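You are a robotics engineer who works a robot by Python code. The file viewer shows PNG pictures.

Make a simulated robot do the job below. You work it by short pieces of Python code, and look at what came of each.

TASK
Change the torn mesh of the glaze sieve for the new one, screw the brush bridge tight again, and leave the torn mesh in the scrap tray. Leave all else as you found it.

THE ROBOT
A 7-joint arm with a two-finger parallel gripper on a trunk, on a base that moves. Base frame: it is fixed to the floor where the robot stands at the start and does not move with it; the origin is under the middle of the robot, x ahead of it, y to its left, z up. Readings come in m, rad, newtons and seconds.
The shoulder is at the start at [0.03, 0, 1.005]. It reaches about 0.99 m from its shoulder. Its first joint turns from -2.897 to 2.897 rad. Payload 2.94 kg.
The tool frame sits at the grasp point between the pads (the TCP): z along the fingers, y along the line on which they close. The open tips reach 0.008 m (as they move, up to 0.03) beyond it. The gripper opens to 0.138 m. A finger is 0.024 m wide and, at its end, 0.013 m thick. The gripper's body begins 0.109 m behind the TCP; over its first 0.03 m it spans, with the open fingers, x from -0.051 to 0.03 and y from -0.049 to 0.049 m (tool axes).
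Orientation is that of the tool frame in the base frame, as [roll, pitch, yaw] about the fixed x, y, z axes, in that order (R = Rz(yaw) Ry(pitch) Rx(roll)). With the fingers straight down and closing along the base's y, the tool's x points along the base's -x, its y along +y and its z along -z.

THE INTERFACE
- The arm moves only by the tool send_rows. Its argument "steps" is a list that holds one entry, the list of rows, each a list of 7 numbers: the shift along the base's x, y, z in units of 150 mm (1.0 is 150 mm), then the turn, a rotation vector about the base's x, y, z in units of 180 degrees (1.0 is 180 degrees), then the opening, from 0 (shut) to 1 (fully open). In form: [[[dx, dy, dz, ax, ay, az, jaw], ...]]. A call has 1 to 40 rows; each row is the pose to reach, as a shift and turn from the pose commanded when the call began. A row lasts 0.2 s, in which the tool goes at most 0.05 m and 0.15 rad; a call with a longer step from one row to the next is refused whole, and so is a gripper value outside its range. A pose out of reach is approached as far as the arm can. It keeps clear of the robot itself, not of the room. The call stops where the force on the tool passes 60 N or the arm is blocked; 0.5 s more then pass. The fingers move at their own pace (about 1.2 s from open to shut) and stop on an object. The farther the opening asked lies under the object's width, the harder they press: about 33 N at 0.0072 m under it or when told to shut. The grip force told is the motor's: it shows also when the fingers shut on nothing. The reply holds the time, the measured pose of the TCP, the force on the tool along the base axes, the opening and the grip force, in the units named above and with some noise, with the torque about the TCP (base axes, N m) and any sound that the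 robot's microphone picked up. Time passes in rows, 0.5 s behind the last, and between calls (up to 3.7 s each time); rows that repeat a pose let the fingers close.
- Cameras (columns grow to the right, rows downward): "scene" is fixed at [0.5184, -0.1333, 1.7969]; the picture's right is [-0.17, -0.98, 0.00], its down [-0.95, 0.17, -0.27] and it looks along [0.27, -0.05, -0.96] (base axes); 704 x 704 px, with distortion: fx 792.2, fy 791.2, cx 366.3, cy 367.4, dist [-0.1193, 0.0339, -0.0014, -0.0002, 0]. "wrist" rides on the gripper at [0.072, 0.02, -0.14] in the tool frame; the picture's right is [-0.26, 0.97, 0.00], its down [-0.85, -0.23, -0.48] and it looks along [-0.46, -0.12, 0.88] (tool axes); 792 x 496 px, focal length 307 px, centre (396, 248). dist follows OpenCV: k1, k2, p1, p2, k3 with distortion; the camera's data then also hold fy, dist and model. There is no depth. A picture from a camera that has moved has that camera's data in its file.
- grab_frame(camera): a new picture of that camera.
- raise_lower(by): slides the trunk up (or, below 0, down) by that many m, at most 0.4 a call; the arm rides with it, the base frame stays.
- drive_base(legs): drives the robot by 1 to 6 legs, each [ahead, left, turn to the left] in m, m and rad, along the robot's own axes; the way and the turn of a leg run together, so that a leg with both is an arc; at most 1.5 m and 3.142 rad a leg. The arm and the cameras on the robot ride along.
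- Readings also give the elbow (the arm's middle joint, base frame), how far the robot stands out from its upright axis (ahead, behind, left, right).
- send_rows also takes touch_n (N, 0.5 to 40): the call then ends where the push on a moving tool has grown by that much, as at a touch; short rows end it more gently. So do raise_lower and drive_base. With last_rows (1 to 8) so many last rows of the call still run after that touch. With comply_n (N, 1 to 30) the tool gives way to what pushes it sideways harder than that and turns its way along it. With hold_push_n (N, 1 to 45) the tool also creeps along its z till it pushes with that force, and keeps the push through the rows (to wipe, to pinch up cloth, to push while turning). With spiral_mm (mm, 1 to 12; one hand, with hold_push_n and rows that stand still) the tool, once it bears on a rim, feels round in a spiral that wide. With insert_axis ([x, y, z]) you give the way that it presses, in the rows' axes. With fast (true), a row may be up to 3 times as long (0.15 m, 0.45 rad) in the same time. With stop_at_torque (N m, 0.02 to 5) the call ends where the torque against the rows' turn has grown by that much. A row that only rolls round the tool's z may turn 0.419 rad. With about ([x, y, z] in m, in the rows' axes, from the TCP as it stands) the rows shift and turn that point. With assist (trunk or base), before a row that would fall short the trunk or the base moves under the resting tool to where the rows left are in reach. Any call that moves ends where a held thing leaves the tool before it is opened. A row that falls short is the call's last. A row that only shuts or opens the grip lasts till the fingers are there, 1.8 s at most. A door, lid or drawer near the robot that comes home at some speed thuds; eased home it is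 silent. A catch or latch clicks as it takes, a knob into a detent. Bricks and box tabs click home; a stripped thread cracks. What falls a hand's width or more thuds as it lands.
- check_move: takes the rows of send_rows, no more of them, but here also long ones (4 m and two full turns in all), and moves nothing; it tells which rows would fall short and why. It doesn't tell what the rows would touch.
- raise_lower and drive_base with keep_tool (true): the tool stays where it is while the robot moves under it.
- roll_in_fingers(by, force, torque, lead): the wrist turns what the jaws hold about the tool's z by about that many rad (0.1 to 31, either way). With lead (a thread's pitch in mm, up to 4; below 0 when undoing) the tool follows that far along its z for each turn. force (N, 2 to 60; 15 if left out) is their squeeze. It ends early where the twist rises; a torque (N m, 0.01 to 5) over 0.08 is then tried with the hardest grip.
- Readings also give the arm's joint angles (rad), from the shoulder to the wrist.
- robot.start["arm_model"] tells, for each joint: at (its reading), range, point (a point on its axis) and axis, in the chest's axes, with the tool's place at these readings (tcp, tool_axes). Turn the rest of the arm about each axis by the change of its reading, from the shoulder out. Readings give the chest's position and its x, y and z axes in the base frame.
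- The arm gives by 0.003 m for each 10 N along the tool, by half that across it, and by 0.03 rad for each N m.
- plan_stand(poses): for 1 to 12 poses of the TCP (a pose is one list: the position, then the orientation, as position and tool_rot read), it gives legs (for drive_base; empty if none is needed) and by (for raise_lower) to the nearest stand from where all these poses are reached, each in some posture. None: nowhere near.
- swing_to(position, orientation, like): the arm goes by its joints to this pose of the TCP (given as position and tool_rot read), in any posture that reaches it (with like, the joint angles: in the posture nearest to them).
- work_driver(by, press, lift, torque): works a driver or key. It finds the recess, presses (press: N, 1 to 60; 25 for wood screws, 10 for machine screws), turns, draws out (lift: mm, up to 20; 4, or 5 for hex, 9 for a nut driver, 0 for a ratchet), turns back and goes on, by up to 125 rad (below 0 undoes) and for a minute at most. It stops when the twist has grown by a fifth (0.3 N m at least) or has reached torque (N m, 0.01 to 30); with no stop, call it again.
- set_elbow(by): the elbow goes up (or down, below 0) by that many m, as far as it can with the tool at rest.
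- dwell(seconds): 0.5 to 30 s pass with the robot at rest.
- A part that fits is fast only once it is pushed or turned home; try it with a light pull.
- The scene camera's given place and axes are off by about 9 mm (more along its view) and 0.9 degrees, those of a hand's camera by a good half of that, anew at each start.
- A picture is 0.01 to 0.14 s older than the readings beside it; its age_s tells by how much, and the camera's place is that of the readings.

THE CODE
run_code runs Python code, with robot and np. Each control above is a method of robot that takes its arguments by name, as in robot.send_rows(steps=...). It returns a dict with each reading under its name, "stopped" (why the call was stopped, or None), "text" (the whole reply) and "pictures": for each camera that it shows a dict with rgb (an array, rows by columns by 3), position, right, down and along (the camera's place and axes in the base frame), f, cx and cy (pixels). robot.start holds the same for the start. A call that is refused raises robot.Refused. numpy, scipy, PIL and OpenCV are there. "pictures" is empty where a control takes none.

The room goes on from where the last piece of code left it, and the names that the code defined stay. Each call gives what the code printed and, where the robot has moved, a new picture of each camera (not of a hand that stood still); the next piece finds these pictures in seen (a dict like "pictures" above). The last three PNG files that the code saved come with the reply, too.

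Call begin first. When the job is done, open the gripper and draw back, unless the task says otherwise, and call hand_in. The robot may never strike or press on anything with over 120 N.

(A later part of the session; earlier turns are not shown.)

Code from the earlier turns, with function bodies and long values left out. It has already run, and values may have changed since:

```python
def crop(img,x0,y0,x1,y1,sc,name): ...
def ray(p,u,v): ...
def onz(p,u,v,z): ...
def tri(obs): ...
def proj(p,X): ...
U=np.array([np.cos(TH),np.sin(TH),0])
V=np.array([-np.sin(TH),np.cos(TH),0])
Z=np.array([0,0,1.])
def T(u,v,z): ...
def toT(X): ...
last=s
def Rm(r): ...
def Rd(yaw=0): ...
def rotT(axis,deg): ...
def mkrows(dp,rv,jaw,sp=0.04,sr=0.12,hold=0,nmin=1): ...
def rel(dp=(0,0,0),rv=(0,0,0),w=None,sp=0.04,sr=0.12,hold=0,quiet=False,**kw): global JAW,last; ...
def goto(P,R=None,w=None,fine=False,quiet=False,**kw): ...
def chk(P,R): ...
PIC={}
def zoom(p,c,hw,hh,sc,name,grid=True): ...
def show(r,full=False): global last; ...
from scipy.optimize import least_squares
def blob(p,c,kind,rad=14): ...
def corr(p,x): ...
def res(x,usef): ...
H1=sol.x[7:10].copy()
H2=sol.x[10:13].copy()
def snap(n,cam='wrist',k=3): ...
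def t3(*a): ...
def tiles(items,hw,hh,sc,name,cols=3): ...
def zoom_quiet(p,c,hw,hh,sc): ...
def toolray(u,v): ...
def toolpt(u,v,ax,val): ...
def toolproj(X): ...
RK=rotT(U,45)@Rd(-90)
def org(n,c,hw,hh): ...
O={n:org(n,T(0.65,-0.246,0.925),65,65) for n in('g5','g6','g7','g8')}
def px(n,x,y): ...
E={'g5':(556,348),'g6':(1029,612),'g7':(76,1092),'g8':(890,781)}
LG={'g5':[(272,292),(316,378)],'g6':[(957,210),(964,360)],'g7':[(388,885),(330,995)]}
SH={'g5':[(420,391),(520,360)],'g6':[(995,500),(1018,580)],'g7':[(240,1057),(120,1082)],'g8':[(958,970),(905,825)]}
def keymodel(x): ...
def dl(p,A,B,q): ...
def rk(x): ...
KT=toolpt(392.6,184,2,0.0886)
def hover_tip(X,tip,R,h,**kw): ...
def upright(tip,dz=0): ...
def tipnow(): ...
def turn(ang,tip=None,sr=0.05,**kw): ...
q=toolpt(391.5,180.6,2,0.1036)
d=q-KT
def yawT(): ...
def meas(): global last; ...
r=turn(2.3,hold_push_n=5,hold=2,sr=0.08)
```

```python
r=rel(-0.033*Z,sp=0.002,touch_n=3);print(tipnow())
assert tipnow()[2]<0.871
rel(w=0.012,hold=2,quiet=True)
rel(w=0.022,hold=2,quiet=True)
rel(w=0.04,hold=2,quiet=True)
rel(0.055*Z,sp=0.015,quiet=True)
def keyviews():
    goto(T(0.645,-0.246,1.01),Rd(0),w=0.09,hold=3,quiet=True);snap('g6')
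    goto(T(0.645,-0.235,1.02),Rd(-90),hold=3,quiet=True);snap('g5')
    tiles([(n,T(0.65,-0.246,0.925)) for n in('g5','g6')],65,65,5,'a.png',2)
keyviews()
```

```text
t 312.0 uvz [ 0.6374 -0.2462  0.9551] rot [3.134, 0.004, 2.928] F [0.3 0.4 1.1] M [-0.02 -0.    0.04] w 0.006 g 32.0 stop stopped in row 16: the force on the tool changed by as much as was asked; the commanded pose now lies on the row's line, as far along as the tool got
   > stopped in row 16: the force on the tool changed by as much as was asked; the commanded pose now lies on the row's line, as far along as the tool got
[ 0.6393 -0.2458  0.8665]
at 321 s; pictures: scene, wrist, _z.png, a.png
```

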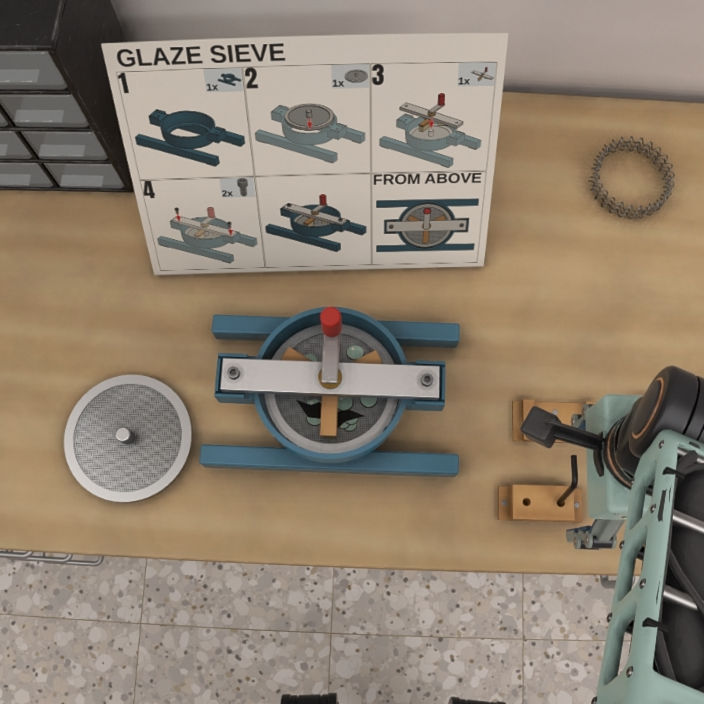

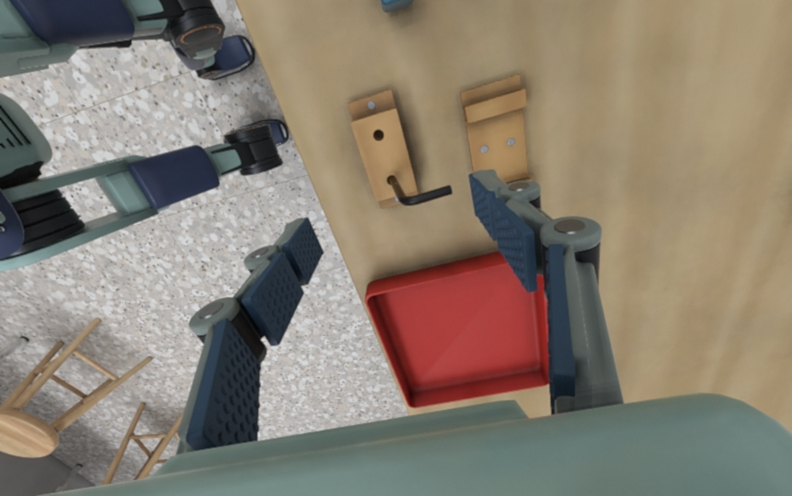

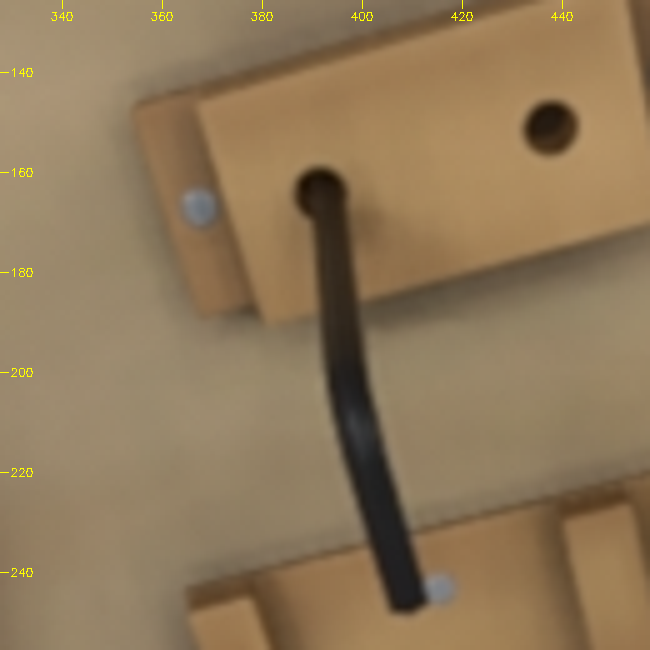

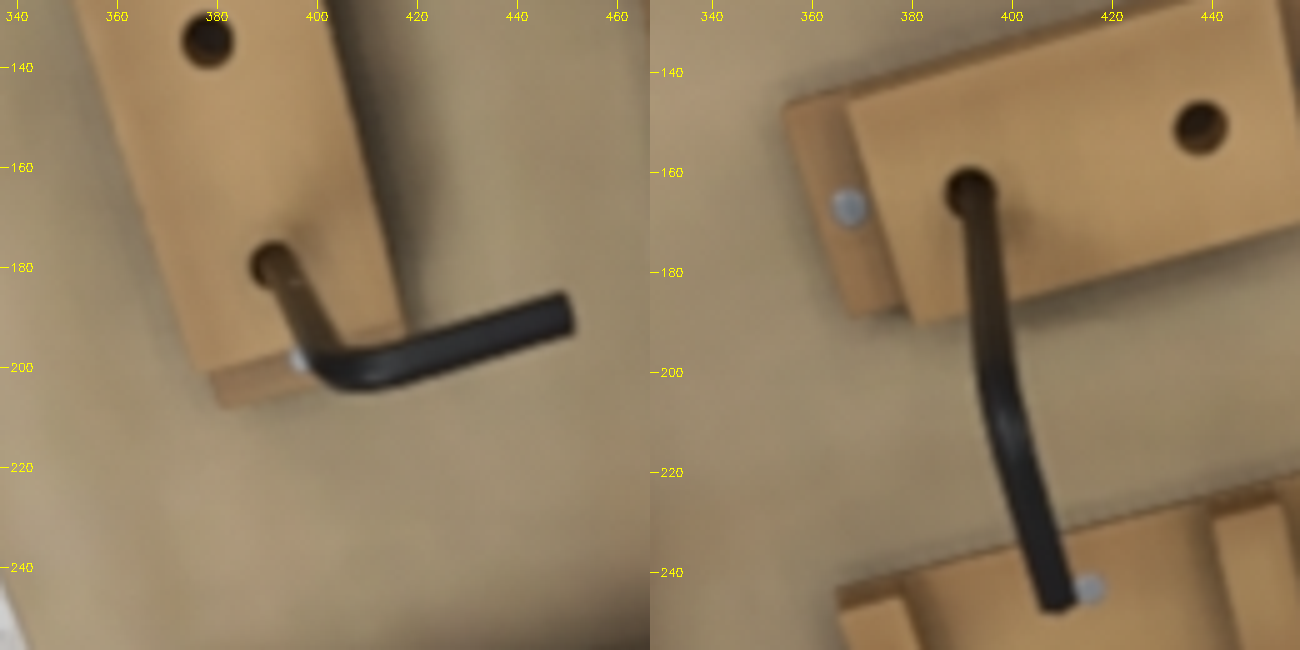

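```python
def fitkey(E_,LG_,SH_,HH_,href=None):
    global O,E,LG,SH
    O={n:org(n,T(0.65,-0.246,0.925),65,65) for n in E_};E,LG,SH=E_,LG_,SH_
    href=H1 if href is None else href
    for n in O:
        e=href-onz(PIC[n],*px(n,*HH_[n]),href[2]);print(n,toT(e));PIC[n]['position']=PIC[n]['position']+e
    f=lambda x:np.r_[rk(x),(x[2]-0.8675)/0.001,(x[:2]-[0.6385,-0.246])/0.0015]
    so=least_squares(f,[0.639,-0.246,0.866,0,.15,0],x_scale=[.001]*3+[.01]*3)
    A,C,Ee,RKEY=keymodel(so.x);print(so.x[:3],np.degrees(so.x[3:]),toT(C),toT(Ee),rk(so.x).round(1))
    return A,C,Ee,RKEY
A,C,Ee,RKEY=fitkey({'g5':(570,312),'g6':(1058,605)},{'g5':[(283,280),(318,345)],'g6':[(979,215),(992,360)]},{'g5':[(420,358),(530,323)],'g6':[(1024,500),(1048,580)]},{'g5':(208,41),'g6':(1200,127)})
K0=np.stack([U,Z,-V],1);A0=T(0.725,-0.1989,0.877)
Rrel=K0.T@RK;prel=K0.T@(T(0.725,-0.2699,0.8949)-A0)
RG2=RKEY@Rrel;PG2=A+RKEY@prel;print(toT(PG2))
goto(PG2+0.045*V+0.07*Z,RG2,w=0.035,quiet=True)
goto(PG2+0.04*V,RG2,fine=True)
r=goto(PG2,RG2,sp=0.004,touch_n=2.5)
p=snap('g11');zoom('g11',(390,200),80,70,6,'a.png')
```

```text
g5 [-0.     -0.0003  0.    ]
g6 [ 0.0007 -0.0003  0.    ]
[ 0.6382 -0.2455  0.8673] [-1.0345  8.1893 -0.1271] [ 0.6511 -0.2438  0.957 ] [ 0.6838 -0.244   0.9523] [ 0.4  0.2  0.  -0.5  0.2 -0.1 -0.3  0.1 -0.4 -0.6  0.5  0.6]
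[ 0.6483 -0.2263  0.9373]
t 324.0 uvz [ 0.6494 -0.1854  0.9381] rot [-2.947, 0.793, 1.494] F [-0.4  0.1  0.7] M [ 0.01  0.02 -0.01] w 0.035 g 0.0 stop None
t 326.6 uvz [ 0.6474 -0.2266  0.9372] rot [-2.931, 0.792, 1.505] F [-0.7  0.1  1.1] M [ 0.   -0.01 -0.01] w 0.035 g 0.1 stop None
a.png origin 310 130 scale 6
at 327 s; pictures: scene, wrist, a.png
```

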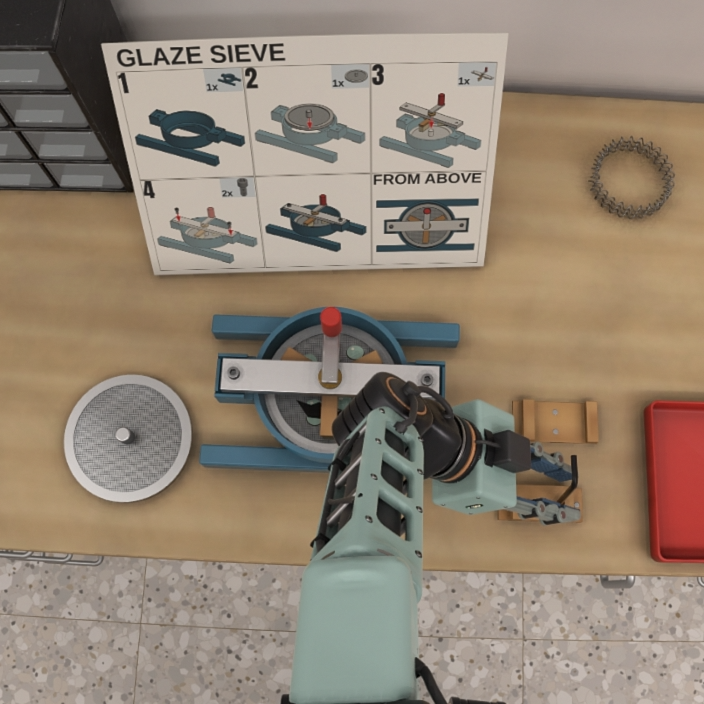

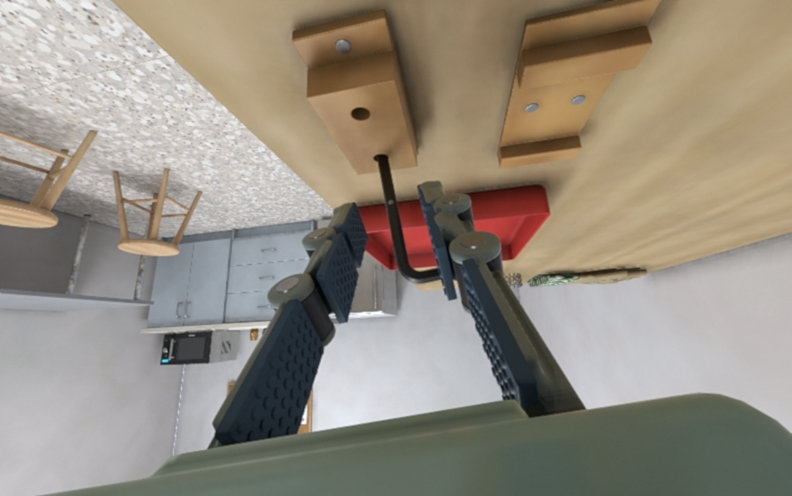

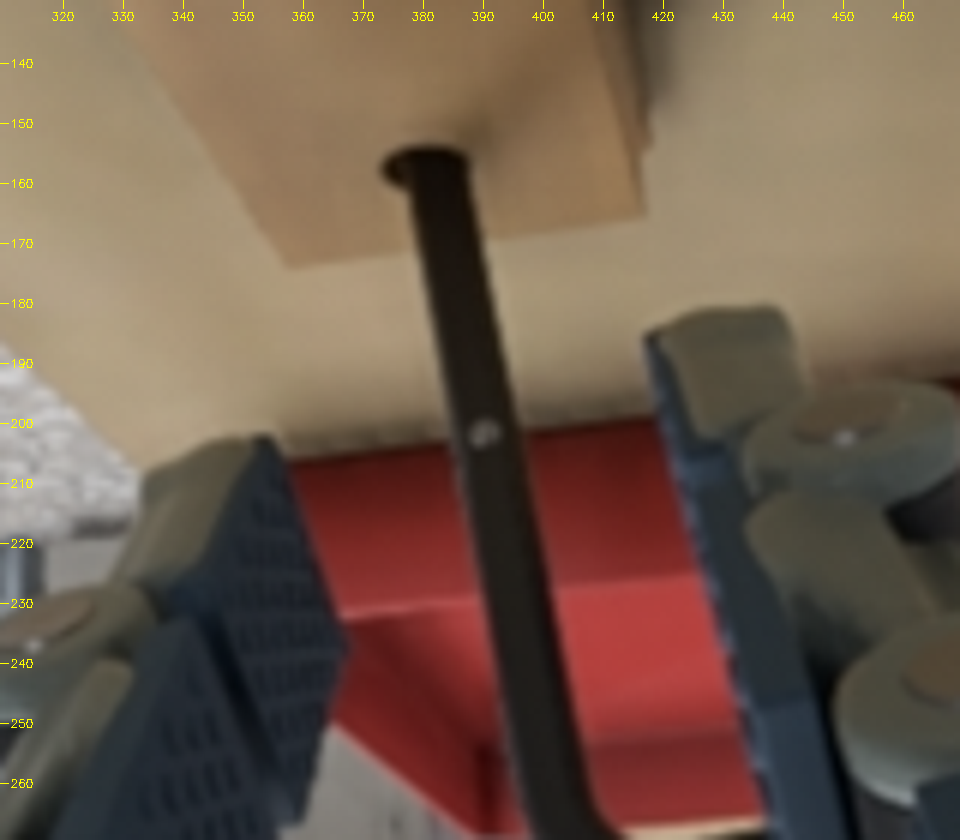

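```python
rel(0.001*Rm(last)[:,1],w=0.02,hold=1,quiet=True)
rel(w=0.010,hold=2,quiet=True)
rel(w=0.002,hold=4)
r=rel(0.025*RKEY[:,2],sp=0.004,touch_n=6)
rel(0.07*Z,quiet=True)
goto(T(0.725,-0.2699,0.98),RK,quiet=True)
goto(T(0.725,-0.2699,0.905),RK,fine=True,sp=0.02)
p=snap('g12');zoom('g12',(400,220),110,90,5,'a.png')
```

```text
t 329.7 uvz [ 0.6492 -0.2277  0.9355] rot [-2.933, 0.794, 1.503] F [0.8 0.4 0.2] M [ 0.01 -0.01  0.01] w 0.0073 g 32.7 stop None
   > mean force: [0.16, -0.09, 0.15]
t 331.5 uvz [ 0.6521 -0.2266  0.961 ] rot [-2.933, 0.794, 1.503] F [-0.1  0.2  0.4] M [-0.03 -0.01  0.  ] w 0.0073 g 32.9 stop None
t 337.7 uvz [ 0.7252 -0.2699  0.9044] rot [3.141, -0.782, 1.36] F [-0.1 -0.6  0. ] M [-0.01  0.05 -0.02] w 0.0073 g 32.5 stop None
a.png origin 290 130 scale 5
at 338 s; pictures: scene, wrist, a.png
```

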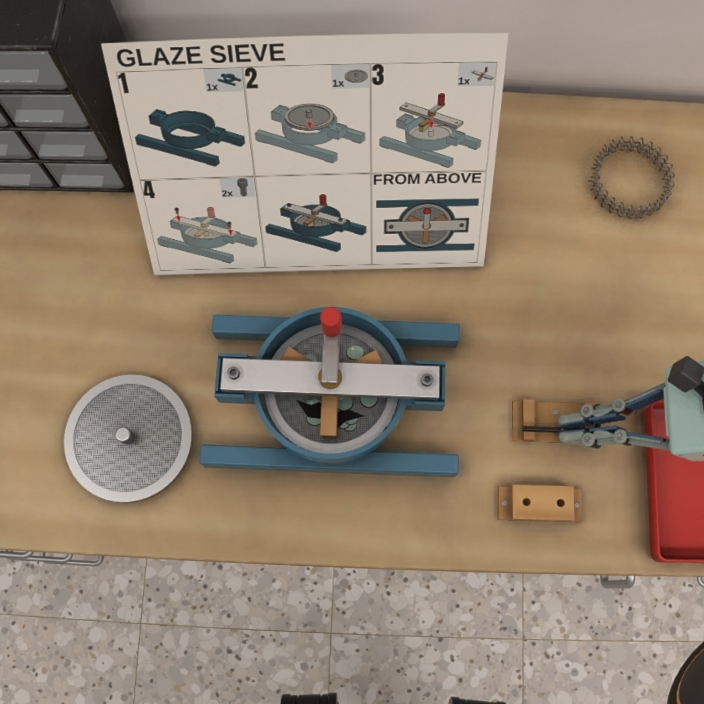

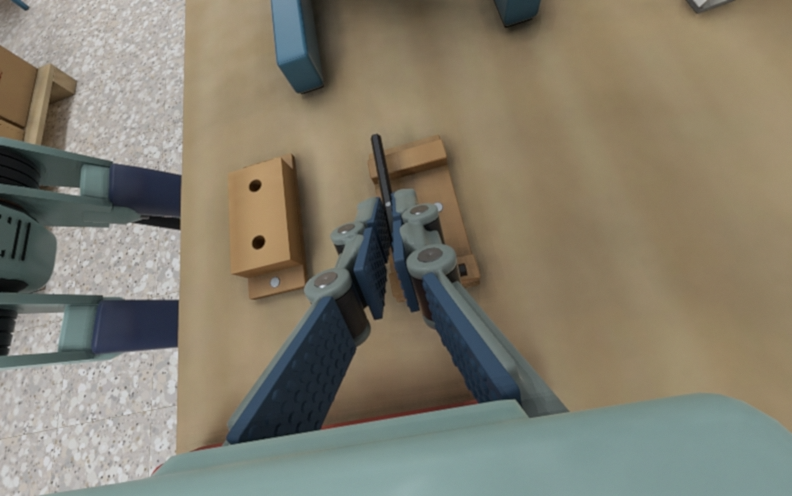

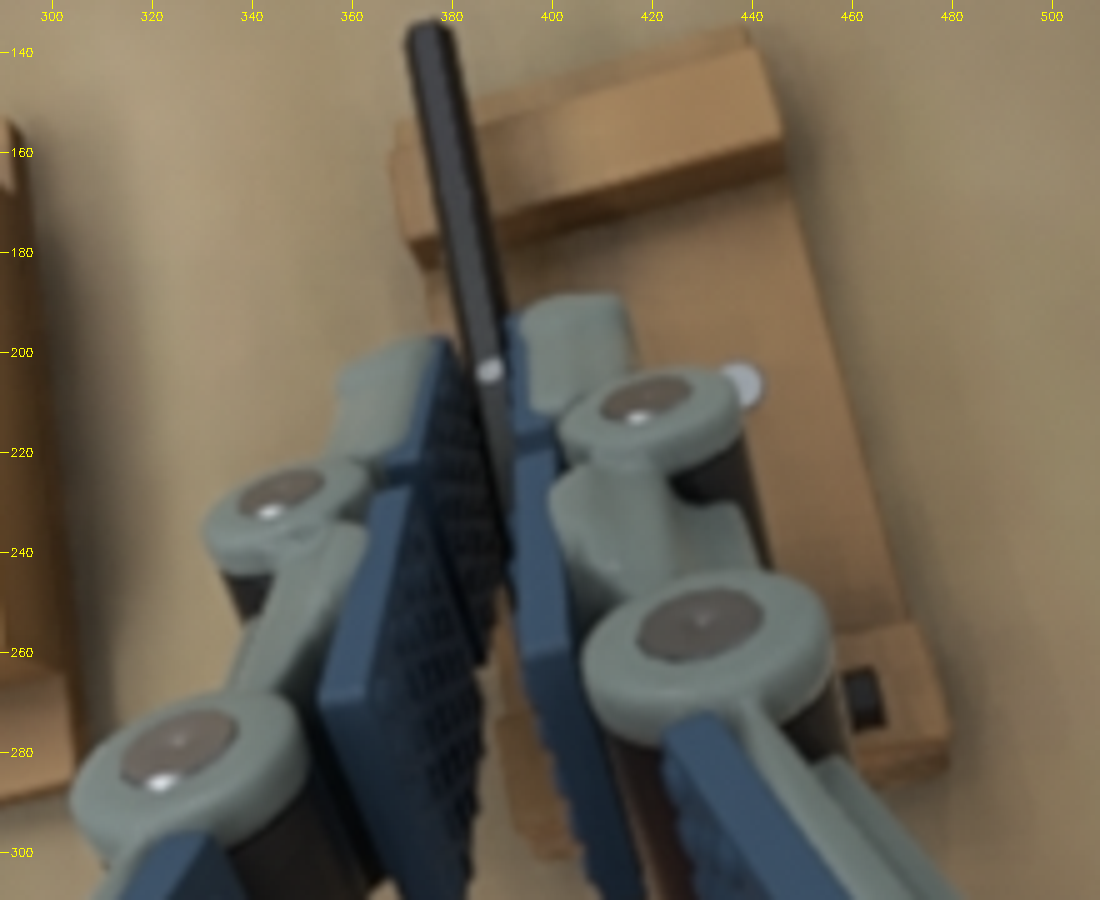

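```python
r=rel(-0.014*Z,sp=0.001,touch_n=2.5)
rel(w=0.012,hold=2,quiet=True)
rel(w=0.024,hold=2,quiet=True)
rel(0.03*Z,sp=0.01,quiet=True)
snap('g13');zoom('g13',(400,220),110,90,4,'b.png')
rel(0.10*Z,quiet=True)
goto(T(0.73,-0.2,1.06),Rd(-45),w=0.026,quiet=True)
SR=T(0.7595,-0.0820,0.9636);SL=T(0.7597,0.1300,0.9636)
goto(SR+0.08*Z,Rd(0),quiet=True)
goto(SR+0.035*Z,Rd(0),fine=True)
p=snap('r4');zoom('r4',(390,210),50,50,8,'a.png');print(proj(p,SR),toolproj([0,0,0.034]))
```

```text
t 341.0 uvz [ 0.7259 -0.2701  0.8938] rot [3.14, -0.784, 1.36] F [ 0.2  0.2 -0.3] M [ 0.04  0.01 -0.03] w 0.0073 g 32.6 stop stopped in row 14: the force on the tool changed by as much as was asked; the commanded pose now lies on the row's line, as far along as the tool got
   > stopped in row 14: the force on the tool changed by as much as was asked; the commanded pose now lies on the row's line, as far along as the tool got
b.png origin 290 130 scale 4
t 351.1 uvz [ 0.7574 -0.0823  0.9989] rot [3.138, -0.001, 2.935] F [-0.5 -0.4 -0.7] M [-0.02 -0.01  0.01] w 0.0262 g 0.1 stop None
a.png origin 340 160 scale 8
[391.4391 210.2663] [391.0402 208.8147]
at 351 s; pictures: scene, wrist, b.png, a.png
```

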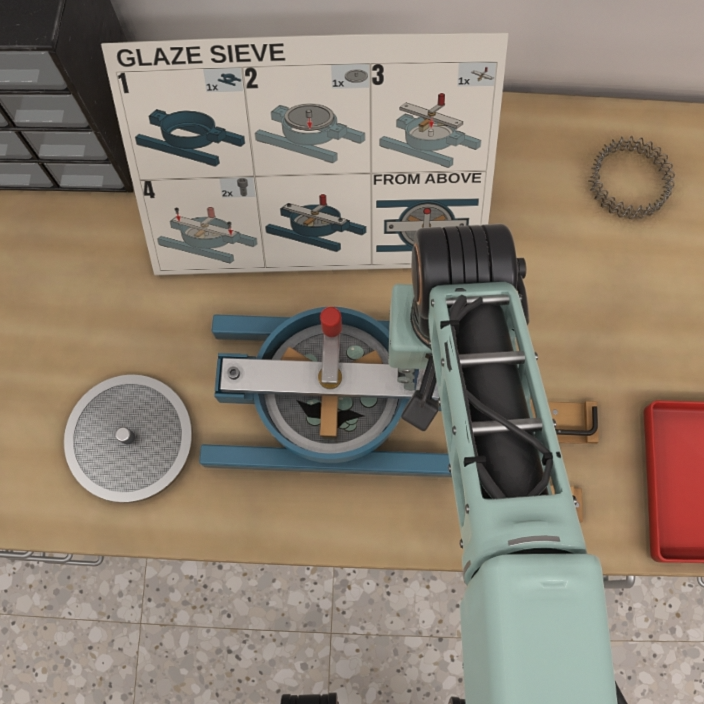

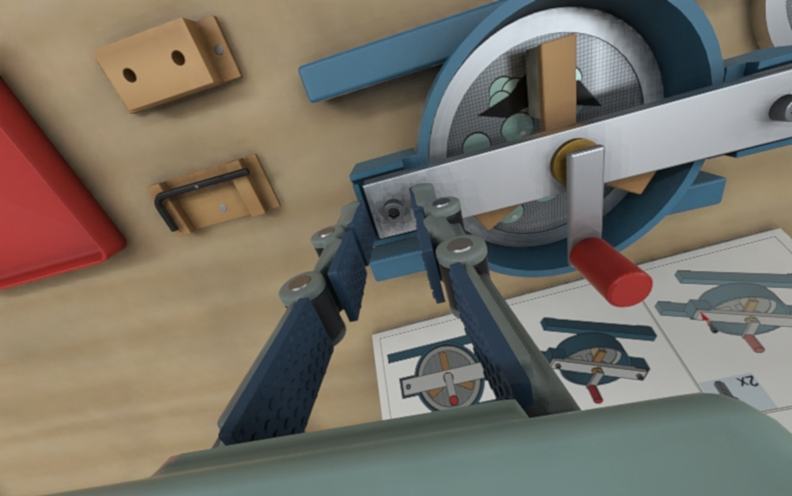

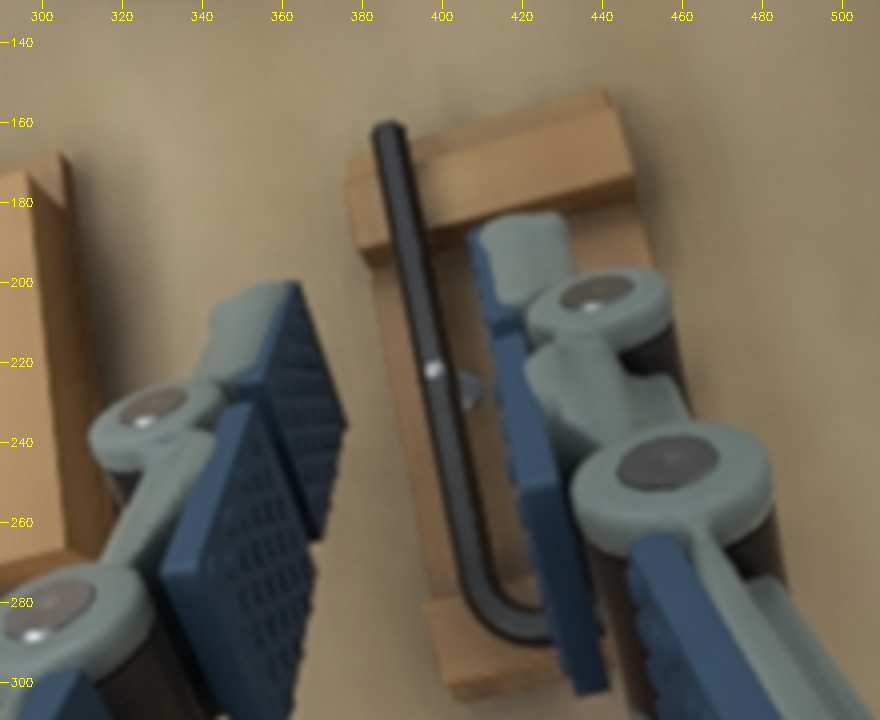

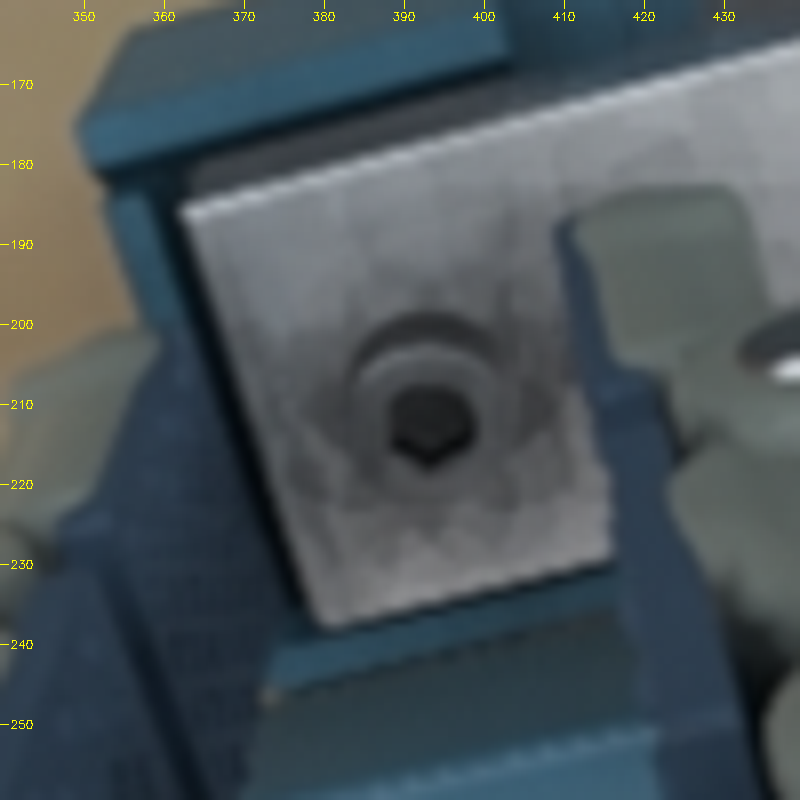

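```python
def center(u,v,zt,tgt=(0,0),**kw):
    q=toolpt(u,v,2,zt);d=q-np.array([tgt[0],tgt[1],zt]);print('shift tool',d)
    return rel(Rm(last)@d,hold=2,**kw)
center(393.3,212.3,0.034,w=0.022)
r=rel(-0.02*Z,sp=0.001,touch_n=2.5)
r=rel(0.0015*Z,hold=2)
p=snap('r5');zoom('r5',(390,210),50,50,8,'a.png');print(toolproj([0,0,0.02]))
```

```text
shift tool [-0.0025  0.0007  0.    ]
t 351.8 uvz [ 0.7613 -0.083   0.9984] rot [3.138, -0.001, 2.935] F [-0.2  0.7 -0.4] M [-0.04 -0.02 -0.03] w 0.0221 g 0.1 stop None
   > mean force: [-0.65, 0.12, -0.21]
t 355.5 uvz [ 0.7606 -0.082   0.9861] rot [3.138, -0.001, 2.935] F [-0.  -0.4  0.7] M [-0.02 -0.06 -0.01] w 0.0221 g 0.1 stop stopped in row 16: the force on the tool changed by as much as was asked; the commanded pose now lies on the row's line, as far along as the tool got
   > stopped in row 16: the force on the tool changed by as much as was asked; the commanded pose now lies on the row's line, as far along as the tool got
t 356.2 uvz [ 0.7601 -0.0825  0.9863] rot [3.138, -0.001, 2.935] F [ 0.1  0.4 -0.1] M [ 0.02  0.02 -0.02] w 0.0221 g 0.0 stop None
   > mean force: [0.34, -0.5, 0.19]
a.png origin 340 160 scale 8
[390.5797 218.2014]
at 356 s; pictures: scene, wrist, a.png
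```

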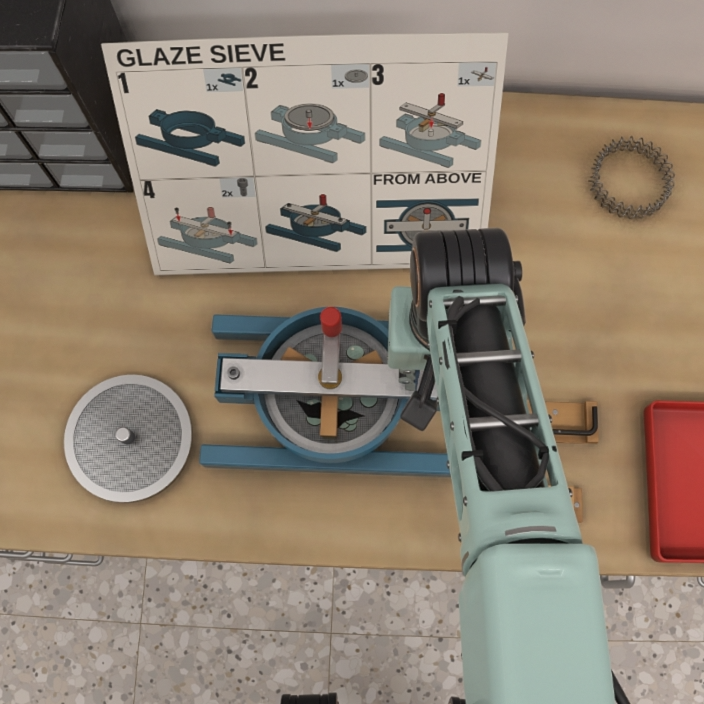

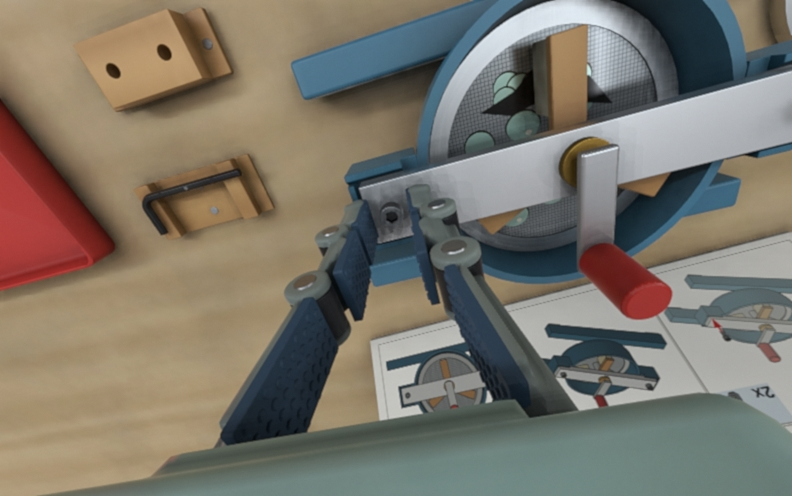

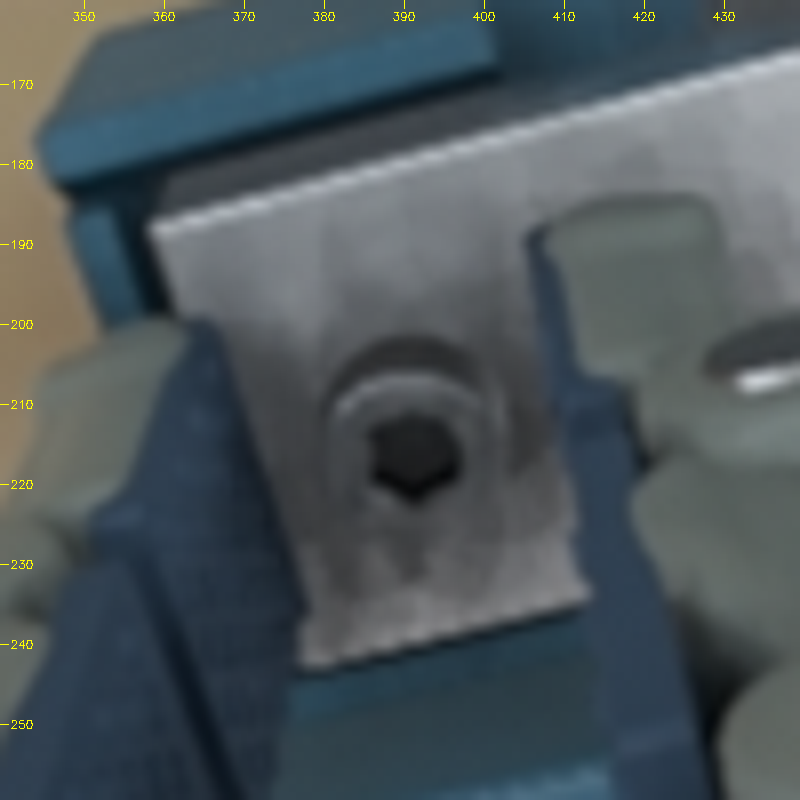

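```python
r=robot.roll_in_fingers(by=-20,force=15,lead=-1.25);show(r)
p=snap('r6');zoom('r6',(390,210),50,50,8,'a.png')
```

```text
t 423.6 uvz [ 0.7607 -0.0816  0.9898] rot [3.138, -0.002, -0.015] F [-0.8 -0.3  0.1] M [ 0.02  0.01 -0.03] w 0.02 g 0.1 stop None
   > mean force: [0.04, 0.06, 0.03]
   > fingers rolled: -19.024
   > strokes: 7
a.png origin 340 160 scale 8
at 424 s; pictures: scene, wrist, a.png
```

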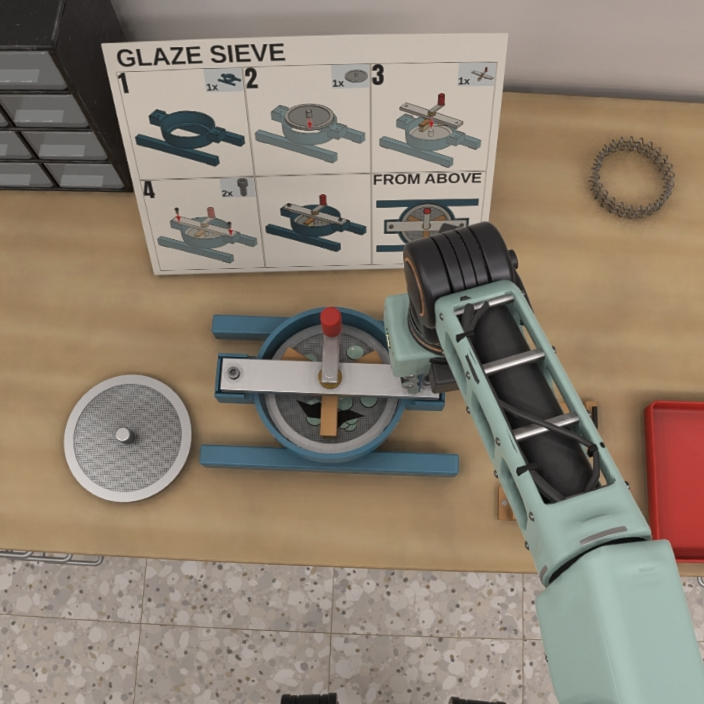

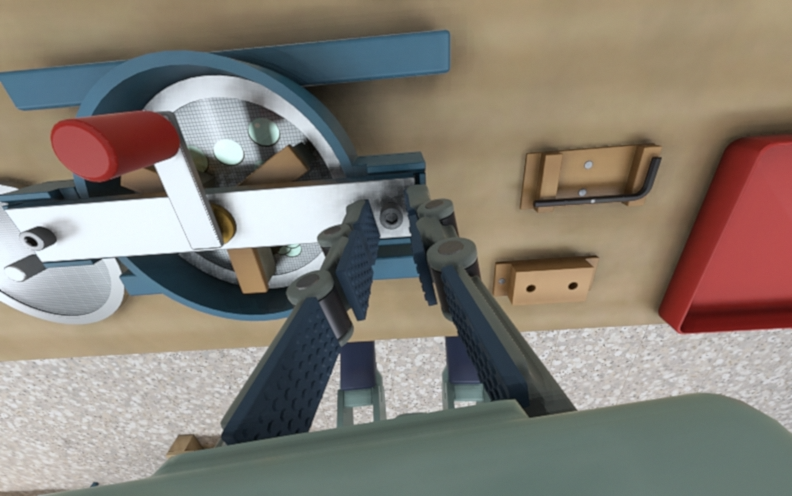

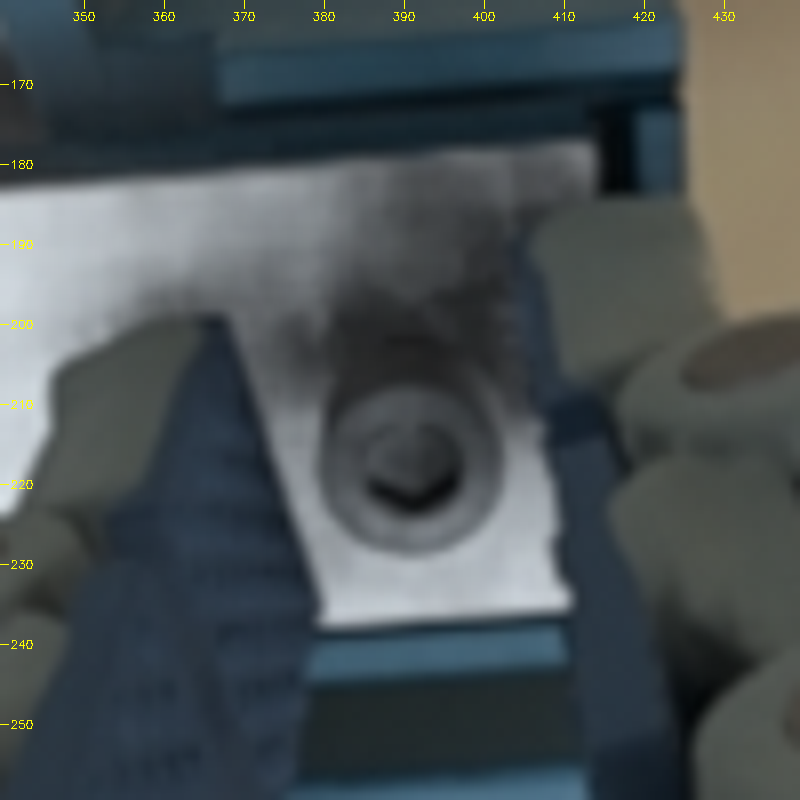

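```python
r=robot.roll_in_fingers(by=-20,force=15,lead=-1.25);show(r)
p=snap('r7');zoom('r7',(390,210),50,50,8,'a.png')
```

```text
t 438.8 uvz [ 0.7598 -0.0816  0.9962] rot [3.14, -0.005, -0.017] F [0.9 0.4 0.3] M [ 0.02 -0.04 -0.01] w 0.0128 g 33.0 stop it has come off its thread and is still held
   > fingers rolled: -3.142
   > strokes: 2
   > stopped: it has come off its thread and is still held
a.png origin 340 160 scale 8
at 439 s; pictures: scene, wrist, a.png
```

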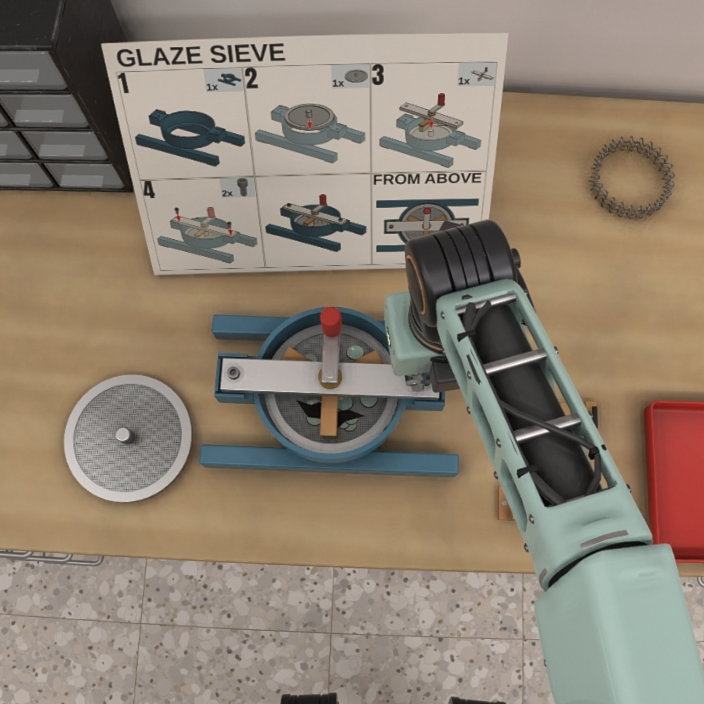

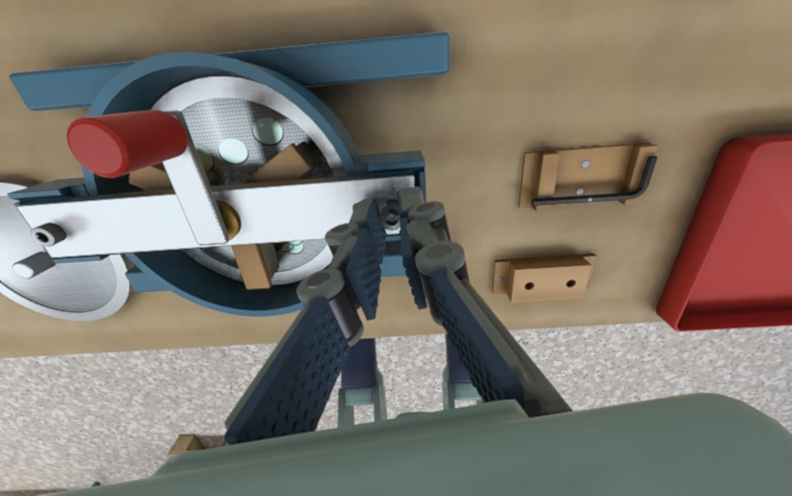

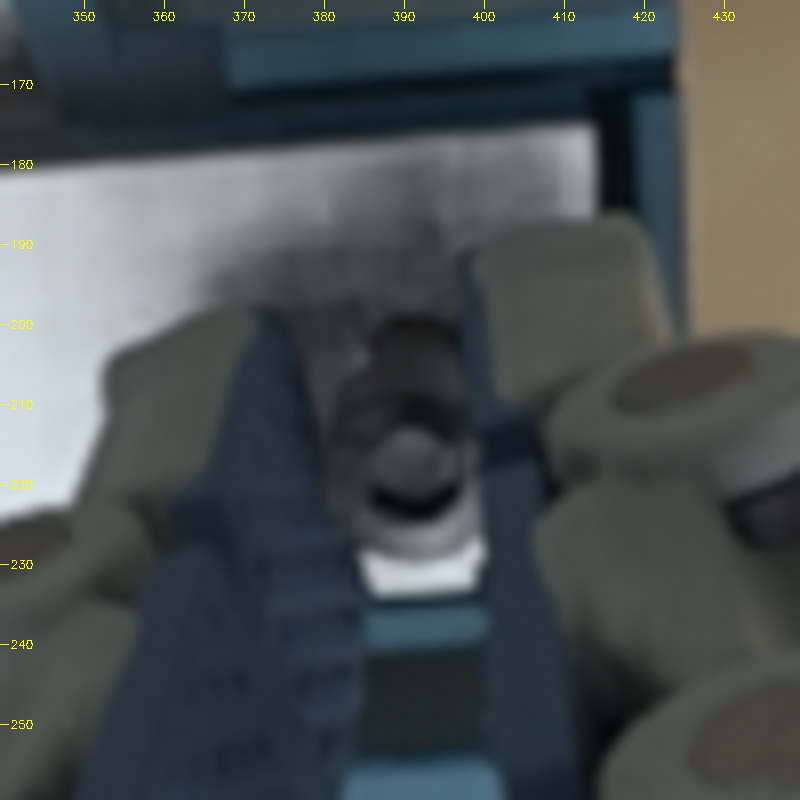

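```python
r=rel(0.02*Z,sp=0.003,touch_n=5)
rel(0.03*Z,quiet=True)
goto(T(0.68,-0.2,1.03),Rd(90),quiet=True)
goto(H2+0.12*Z,Rd(0),quiet=True)
goto(H2+0.075*Z,Rd(0),fine=True)
p=snap('h1');zoom('h1',(390,200),40,40,10,'a.png');print(proj(p,H2),toolproj([0,0,0.075]))
```

```text
t 440.7 uvz [ 0.7586 -0.082   1.0157] rot [3.14, -0.005, -0.017] F [-0.2  0.1 -0.5] M [0.02 0.   0.02] w 0.0217 g 0.0 stop None
t 449.7 uvz [ 0.6399 -0.2466  0.957 ] rot [-3.141, 0.0, 2.932] F [-1.3  0.6  0. ] M [0.04 0.01 0.  ] w 0.0216 g 0.1 stop None
a.png origin 350 160 scale 10
[395.2993 189.2318] [392.0863 187.4894]
at 450 s; pictures: scene, wrist, a.png
```

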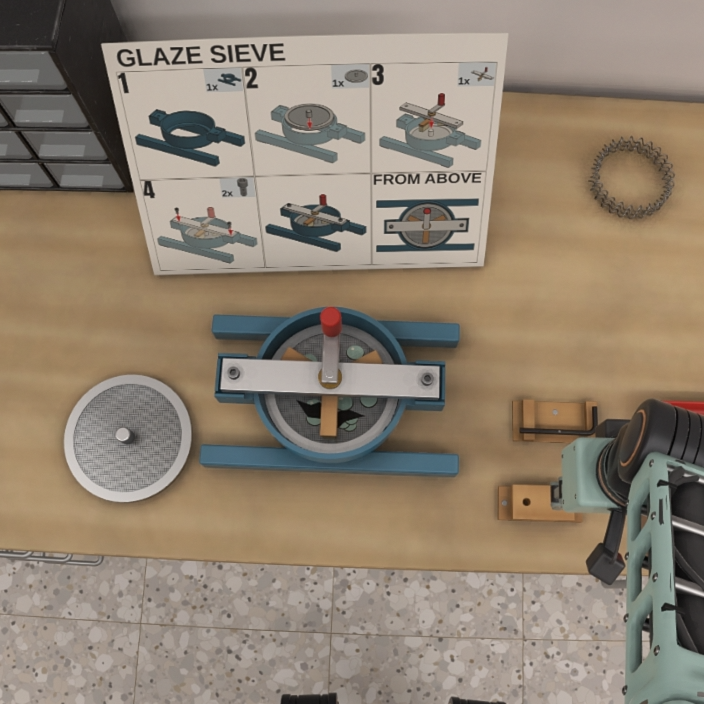

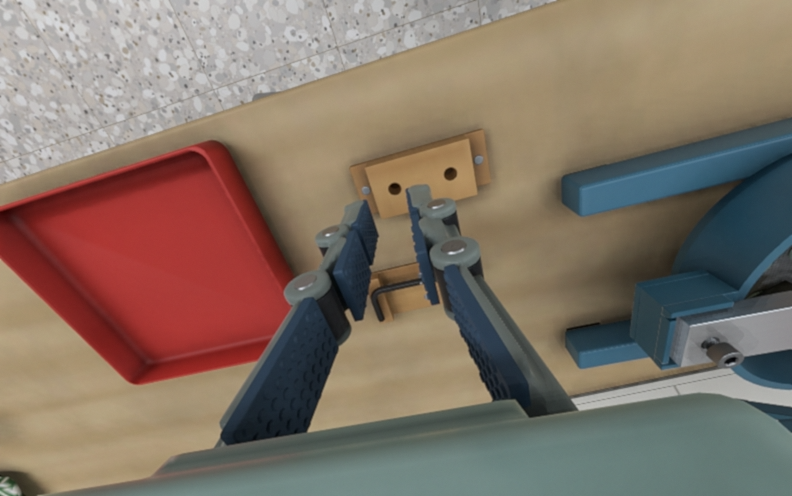

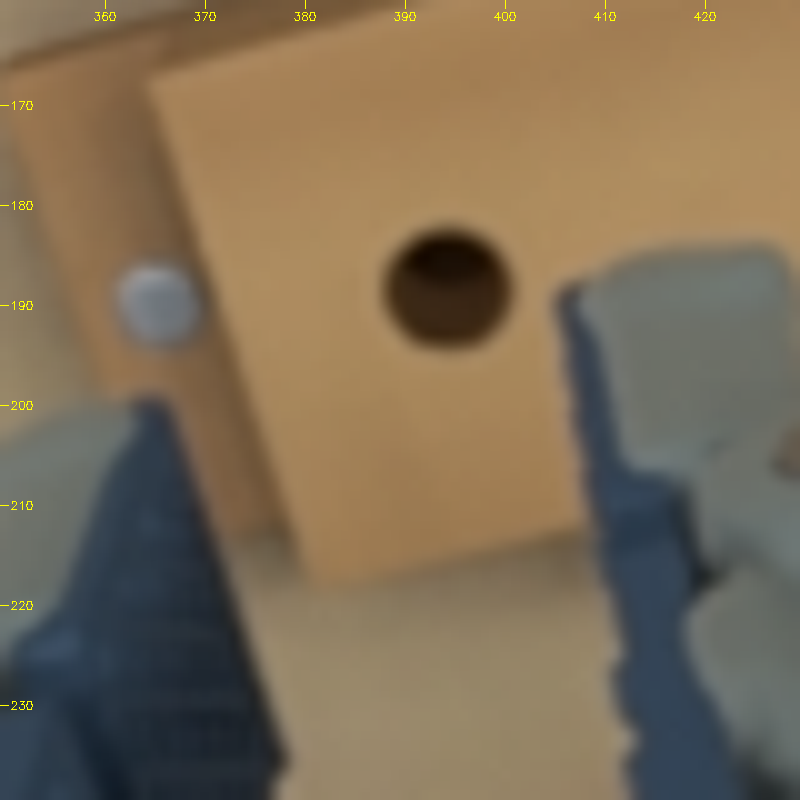

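```python
goto(T(0.66,-0.22,1.03),Rd(0),quiet=True)
SR=T(0.760,-0.0820,0.9636)
goto(SR+0.07*Z,Rd(0),w=0.026,quiet=True)
goto(T(0.760,-0.082,1.003),Rd(0),fine=True)
p=snap('r8');zoom('r8',(390,210),40,40,10,'a.png');print(toolproj([0,0,0.034]))
```

```text
t 453.8 uvz [ 0.7606 -0.0812  1.0051] rot [3.142, 0.0, 2.933] F [-0.5 -0.1  0.4] M [ 0.   -0.02 -0.01] w 0.0257 g 0.0 stop None
a.png origin 350 170 scale 10
[391.0402 208.8147]
at 454 s; pictures: scene, wrist, a.png
```

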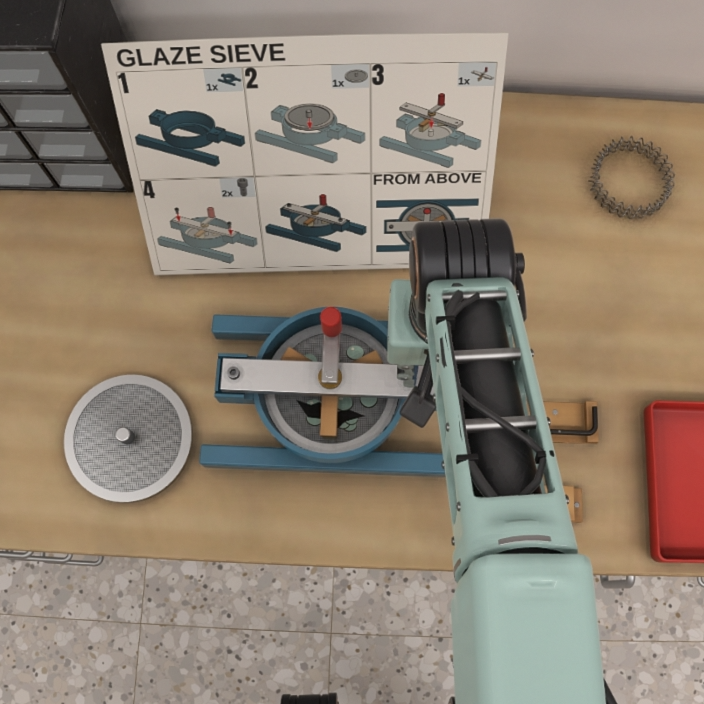

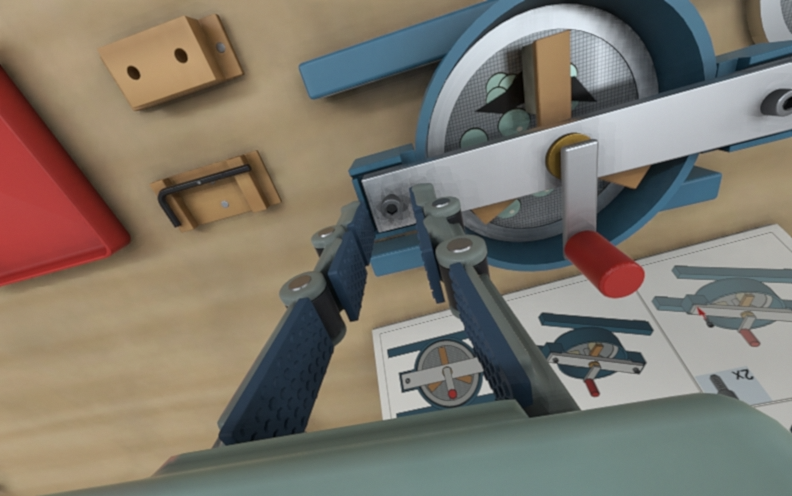

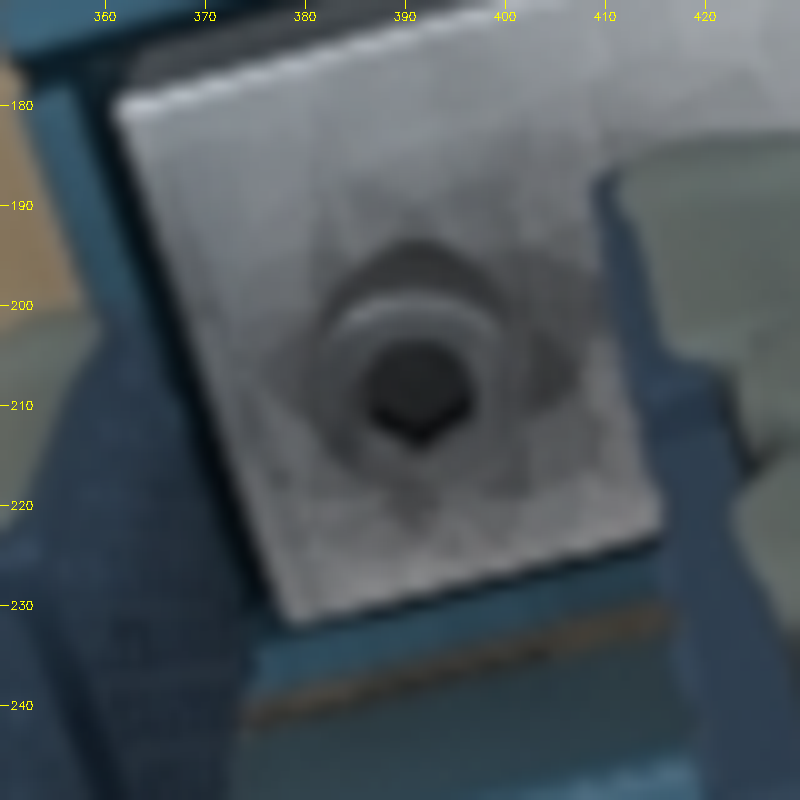

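```python
rel(-0.0135*Z,sp=0.003,touch_n=3,w=0.022)
rel(w=0.0,hold=5)
r=rel(0.02*Z,sp=0.002,touch_n=5)
assert not r['stopped'] and r['width']>0.011
rel(0.03*Z,quiet=True)
goto(T(0.66,-0.22,1.02),Rd(0),quiet=True)
goto(H2+0.075*Z,Rd(0),fine=True)
p=snap('h1');zoom('h1',(390,200),40,40,10,'a.png');print(proj(p,H2),toolproj([0,0,0.075]))
```

```text
t 455.1 uvz [ 0.7597 -0.0831  0.9914] rot [3.142, 0.0, 2.933] F [-0.6 -0.1  0. ] M [-0.02 -0.06  0.  ] w 0.0217 g 0.1 stop None
t 456.9 uvz [ 0.7608 -0.0815  0.9912] rot [3.142, 0.0, 2.935] F [ 0.   1.8 -0.8] M [ 0.06 -0.02  0.01] w 0.013 g 33.0 stop None
   > mean force: [0.18, 1.66, 0.02]
t 458.0 uvz [ 0.76   -0.0824  0.9909] rot [3.142, 0.0, 2.933] F [0.8 0.7 0.3] M [ 0.01 -0.01 -0.01] w 0.013 g 32.4 stop stopped in row 3: the force on the tool changed by as much as was asked; the commanded pose now lies on the row's line, as far along as the tool got
   > stopped in row 3: the force on the tool changed by as much as was asked; the commanded pose now lies on the row's line, as far along as the tool got
Traceback (most recent call last):
  File "code42", line 5, in <module>
    assert not r['stopped'] and r['width']>0.011
           ^^^^^^^^^^^^^^^^^^^^^^^^^^^^^^^^^^^^^
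AssertionError
at 458 s; pictures: scene, wrist
```

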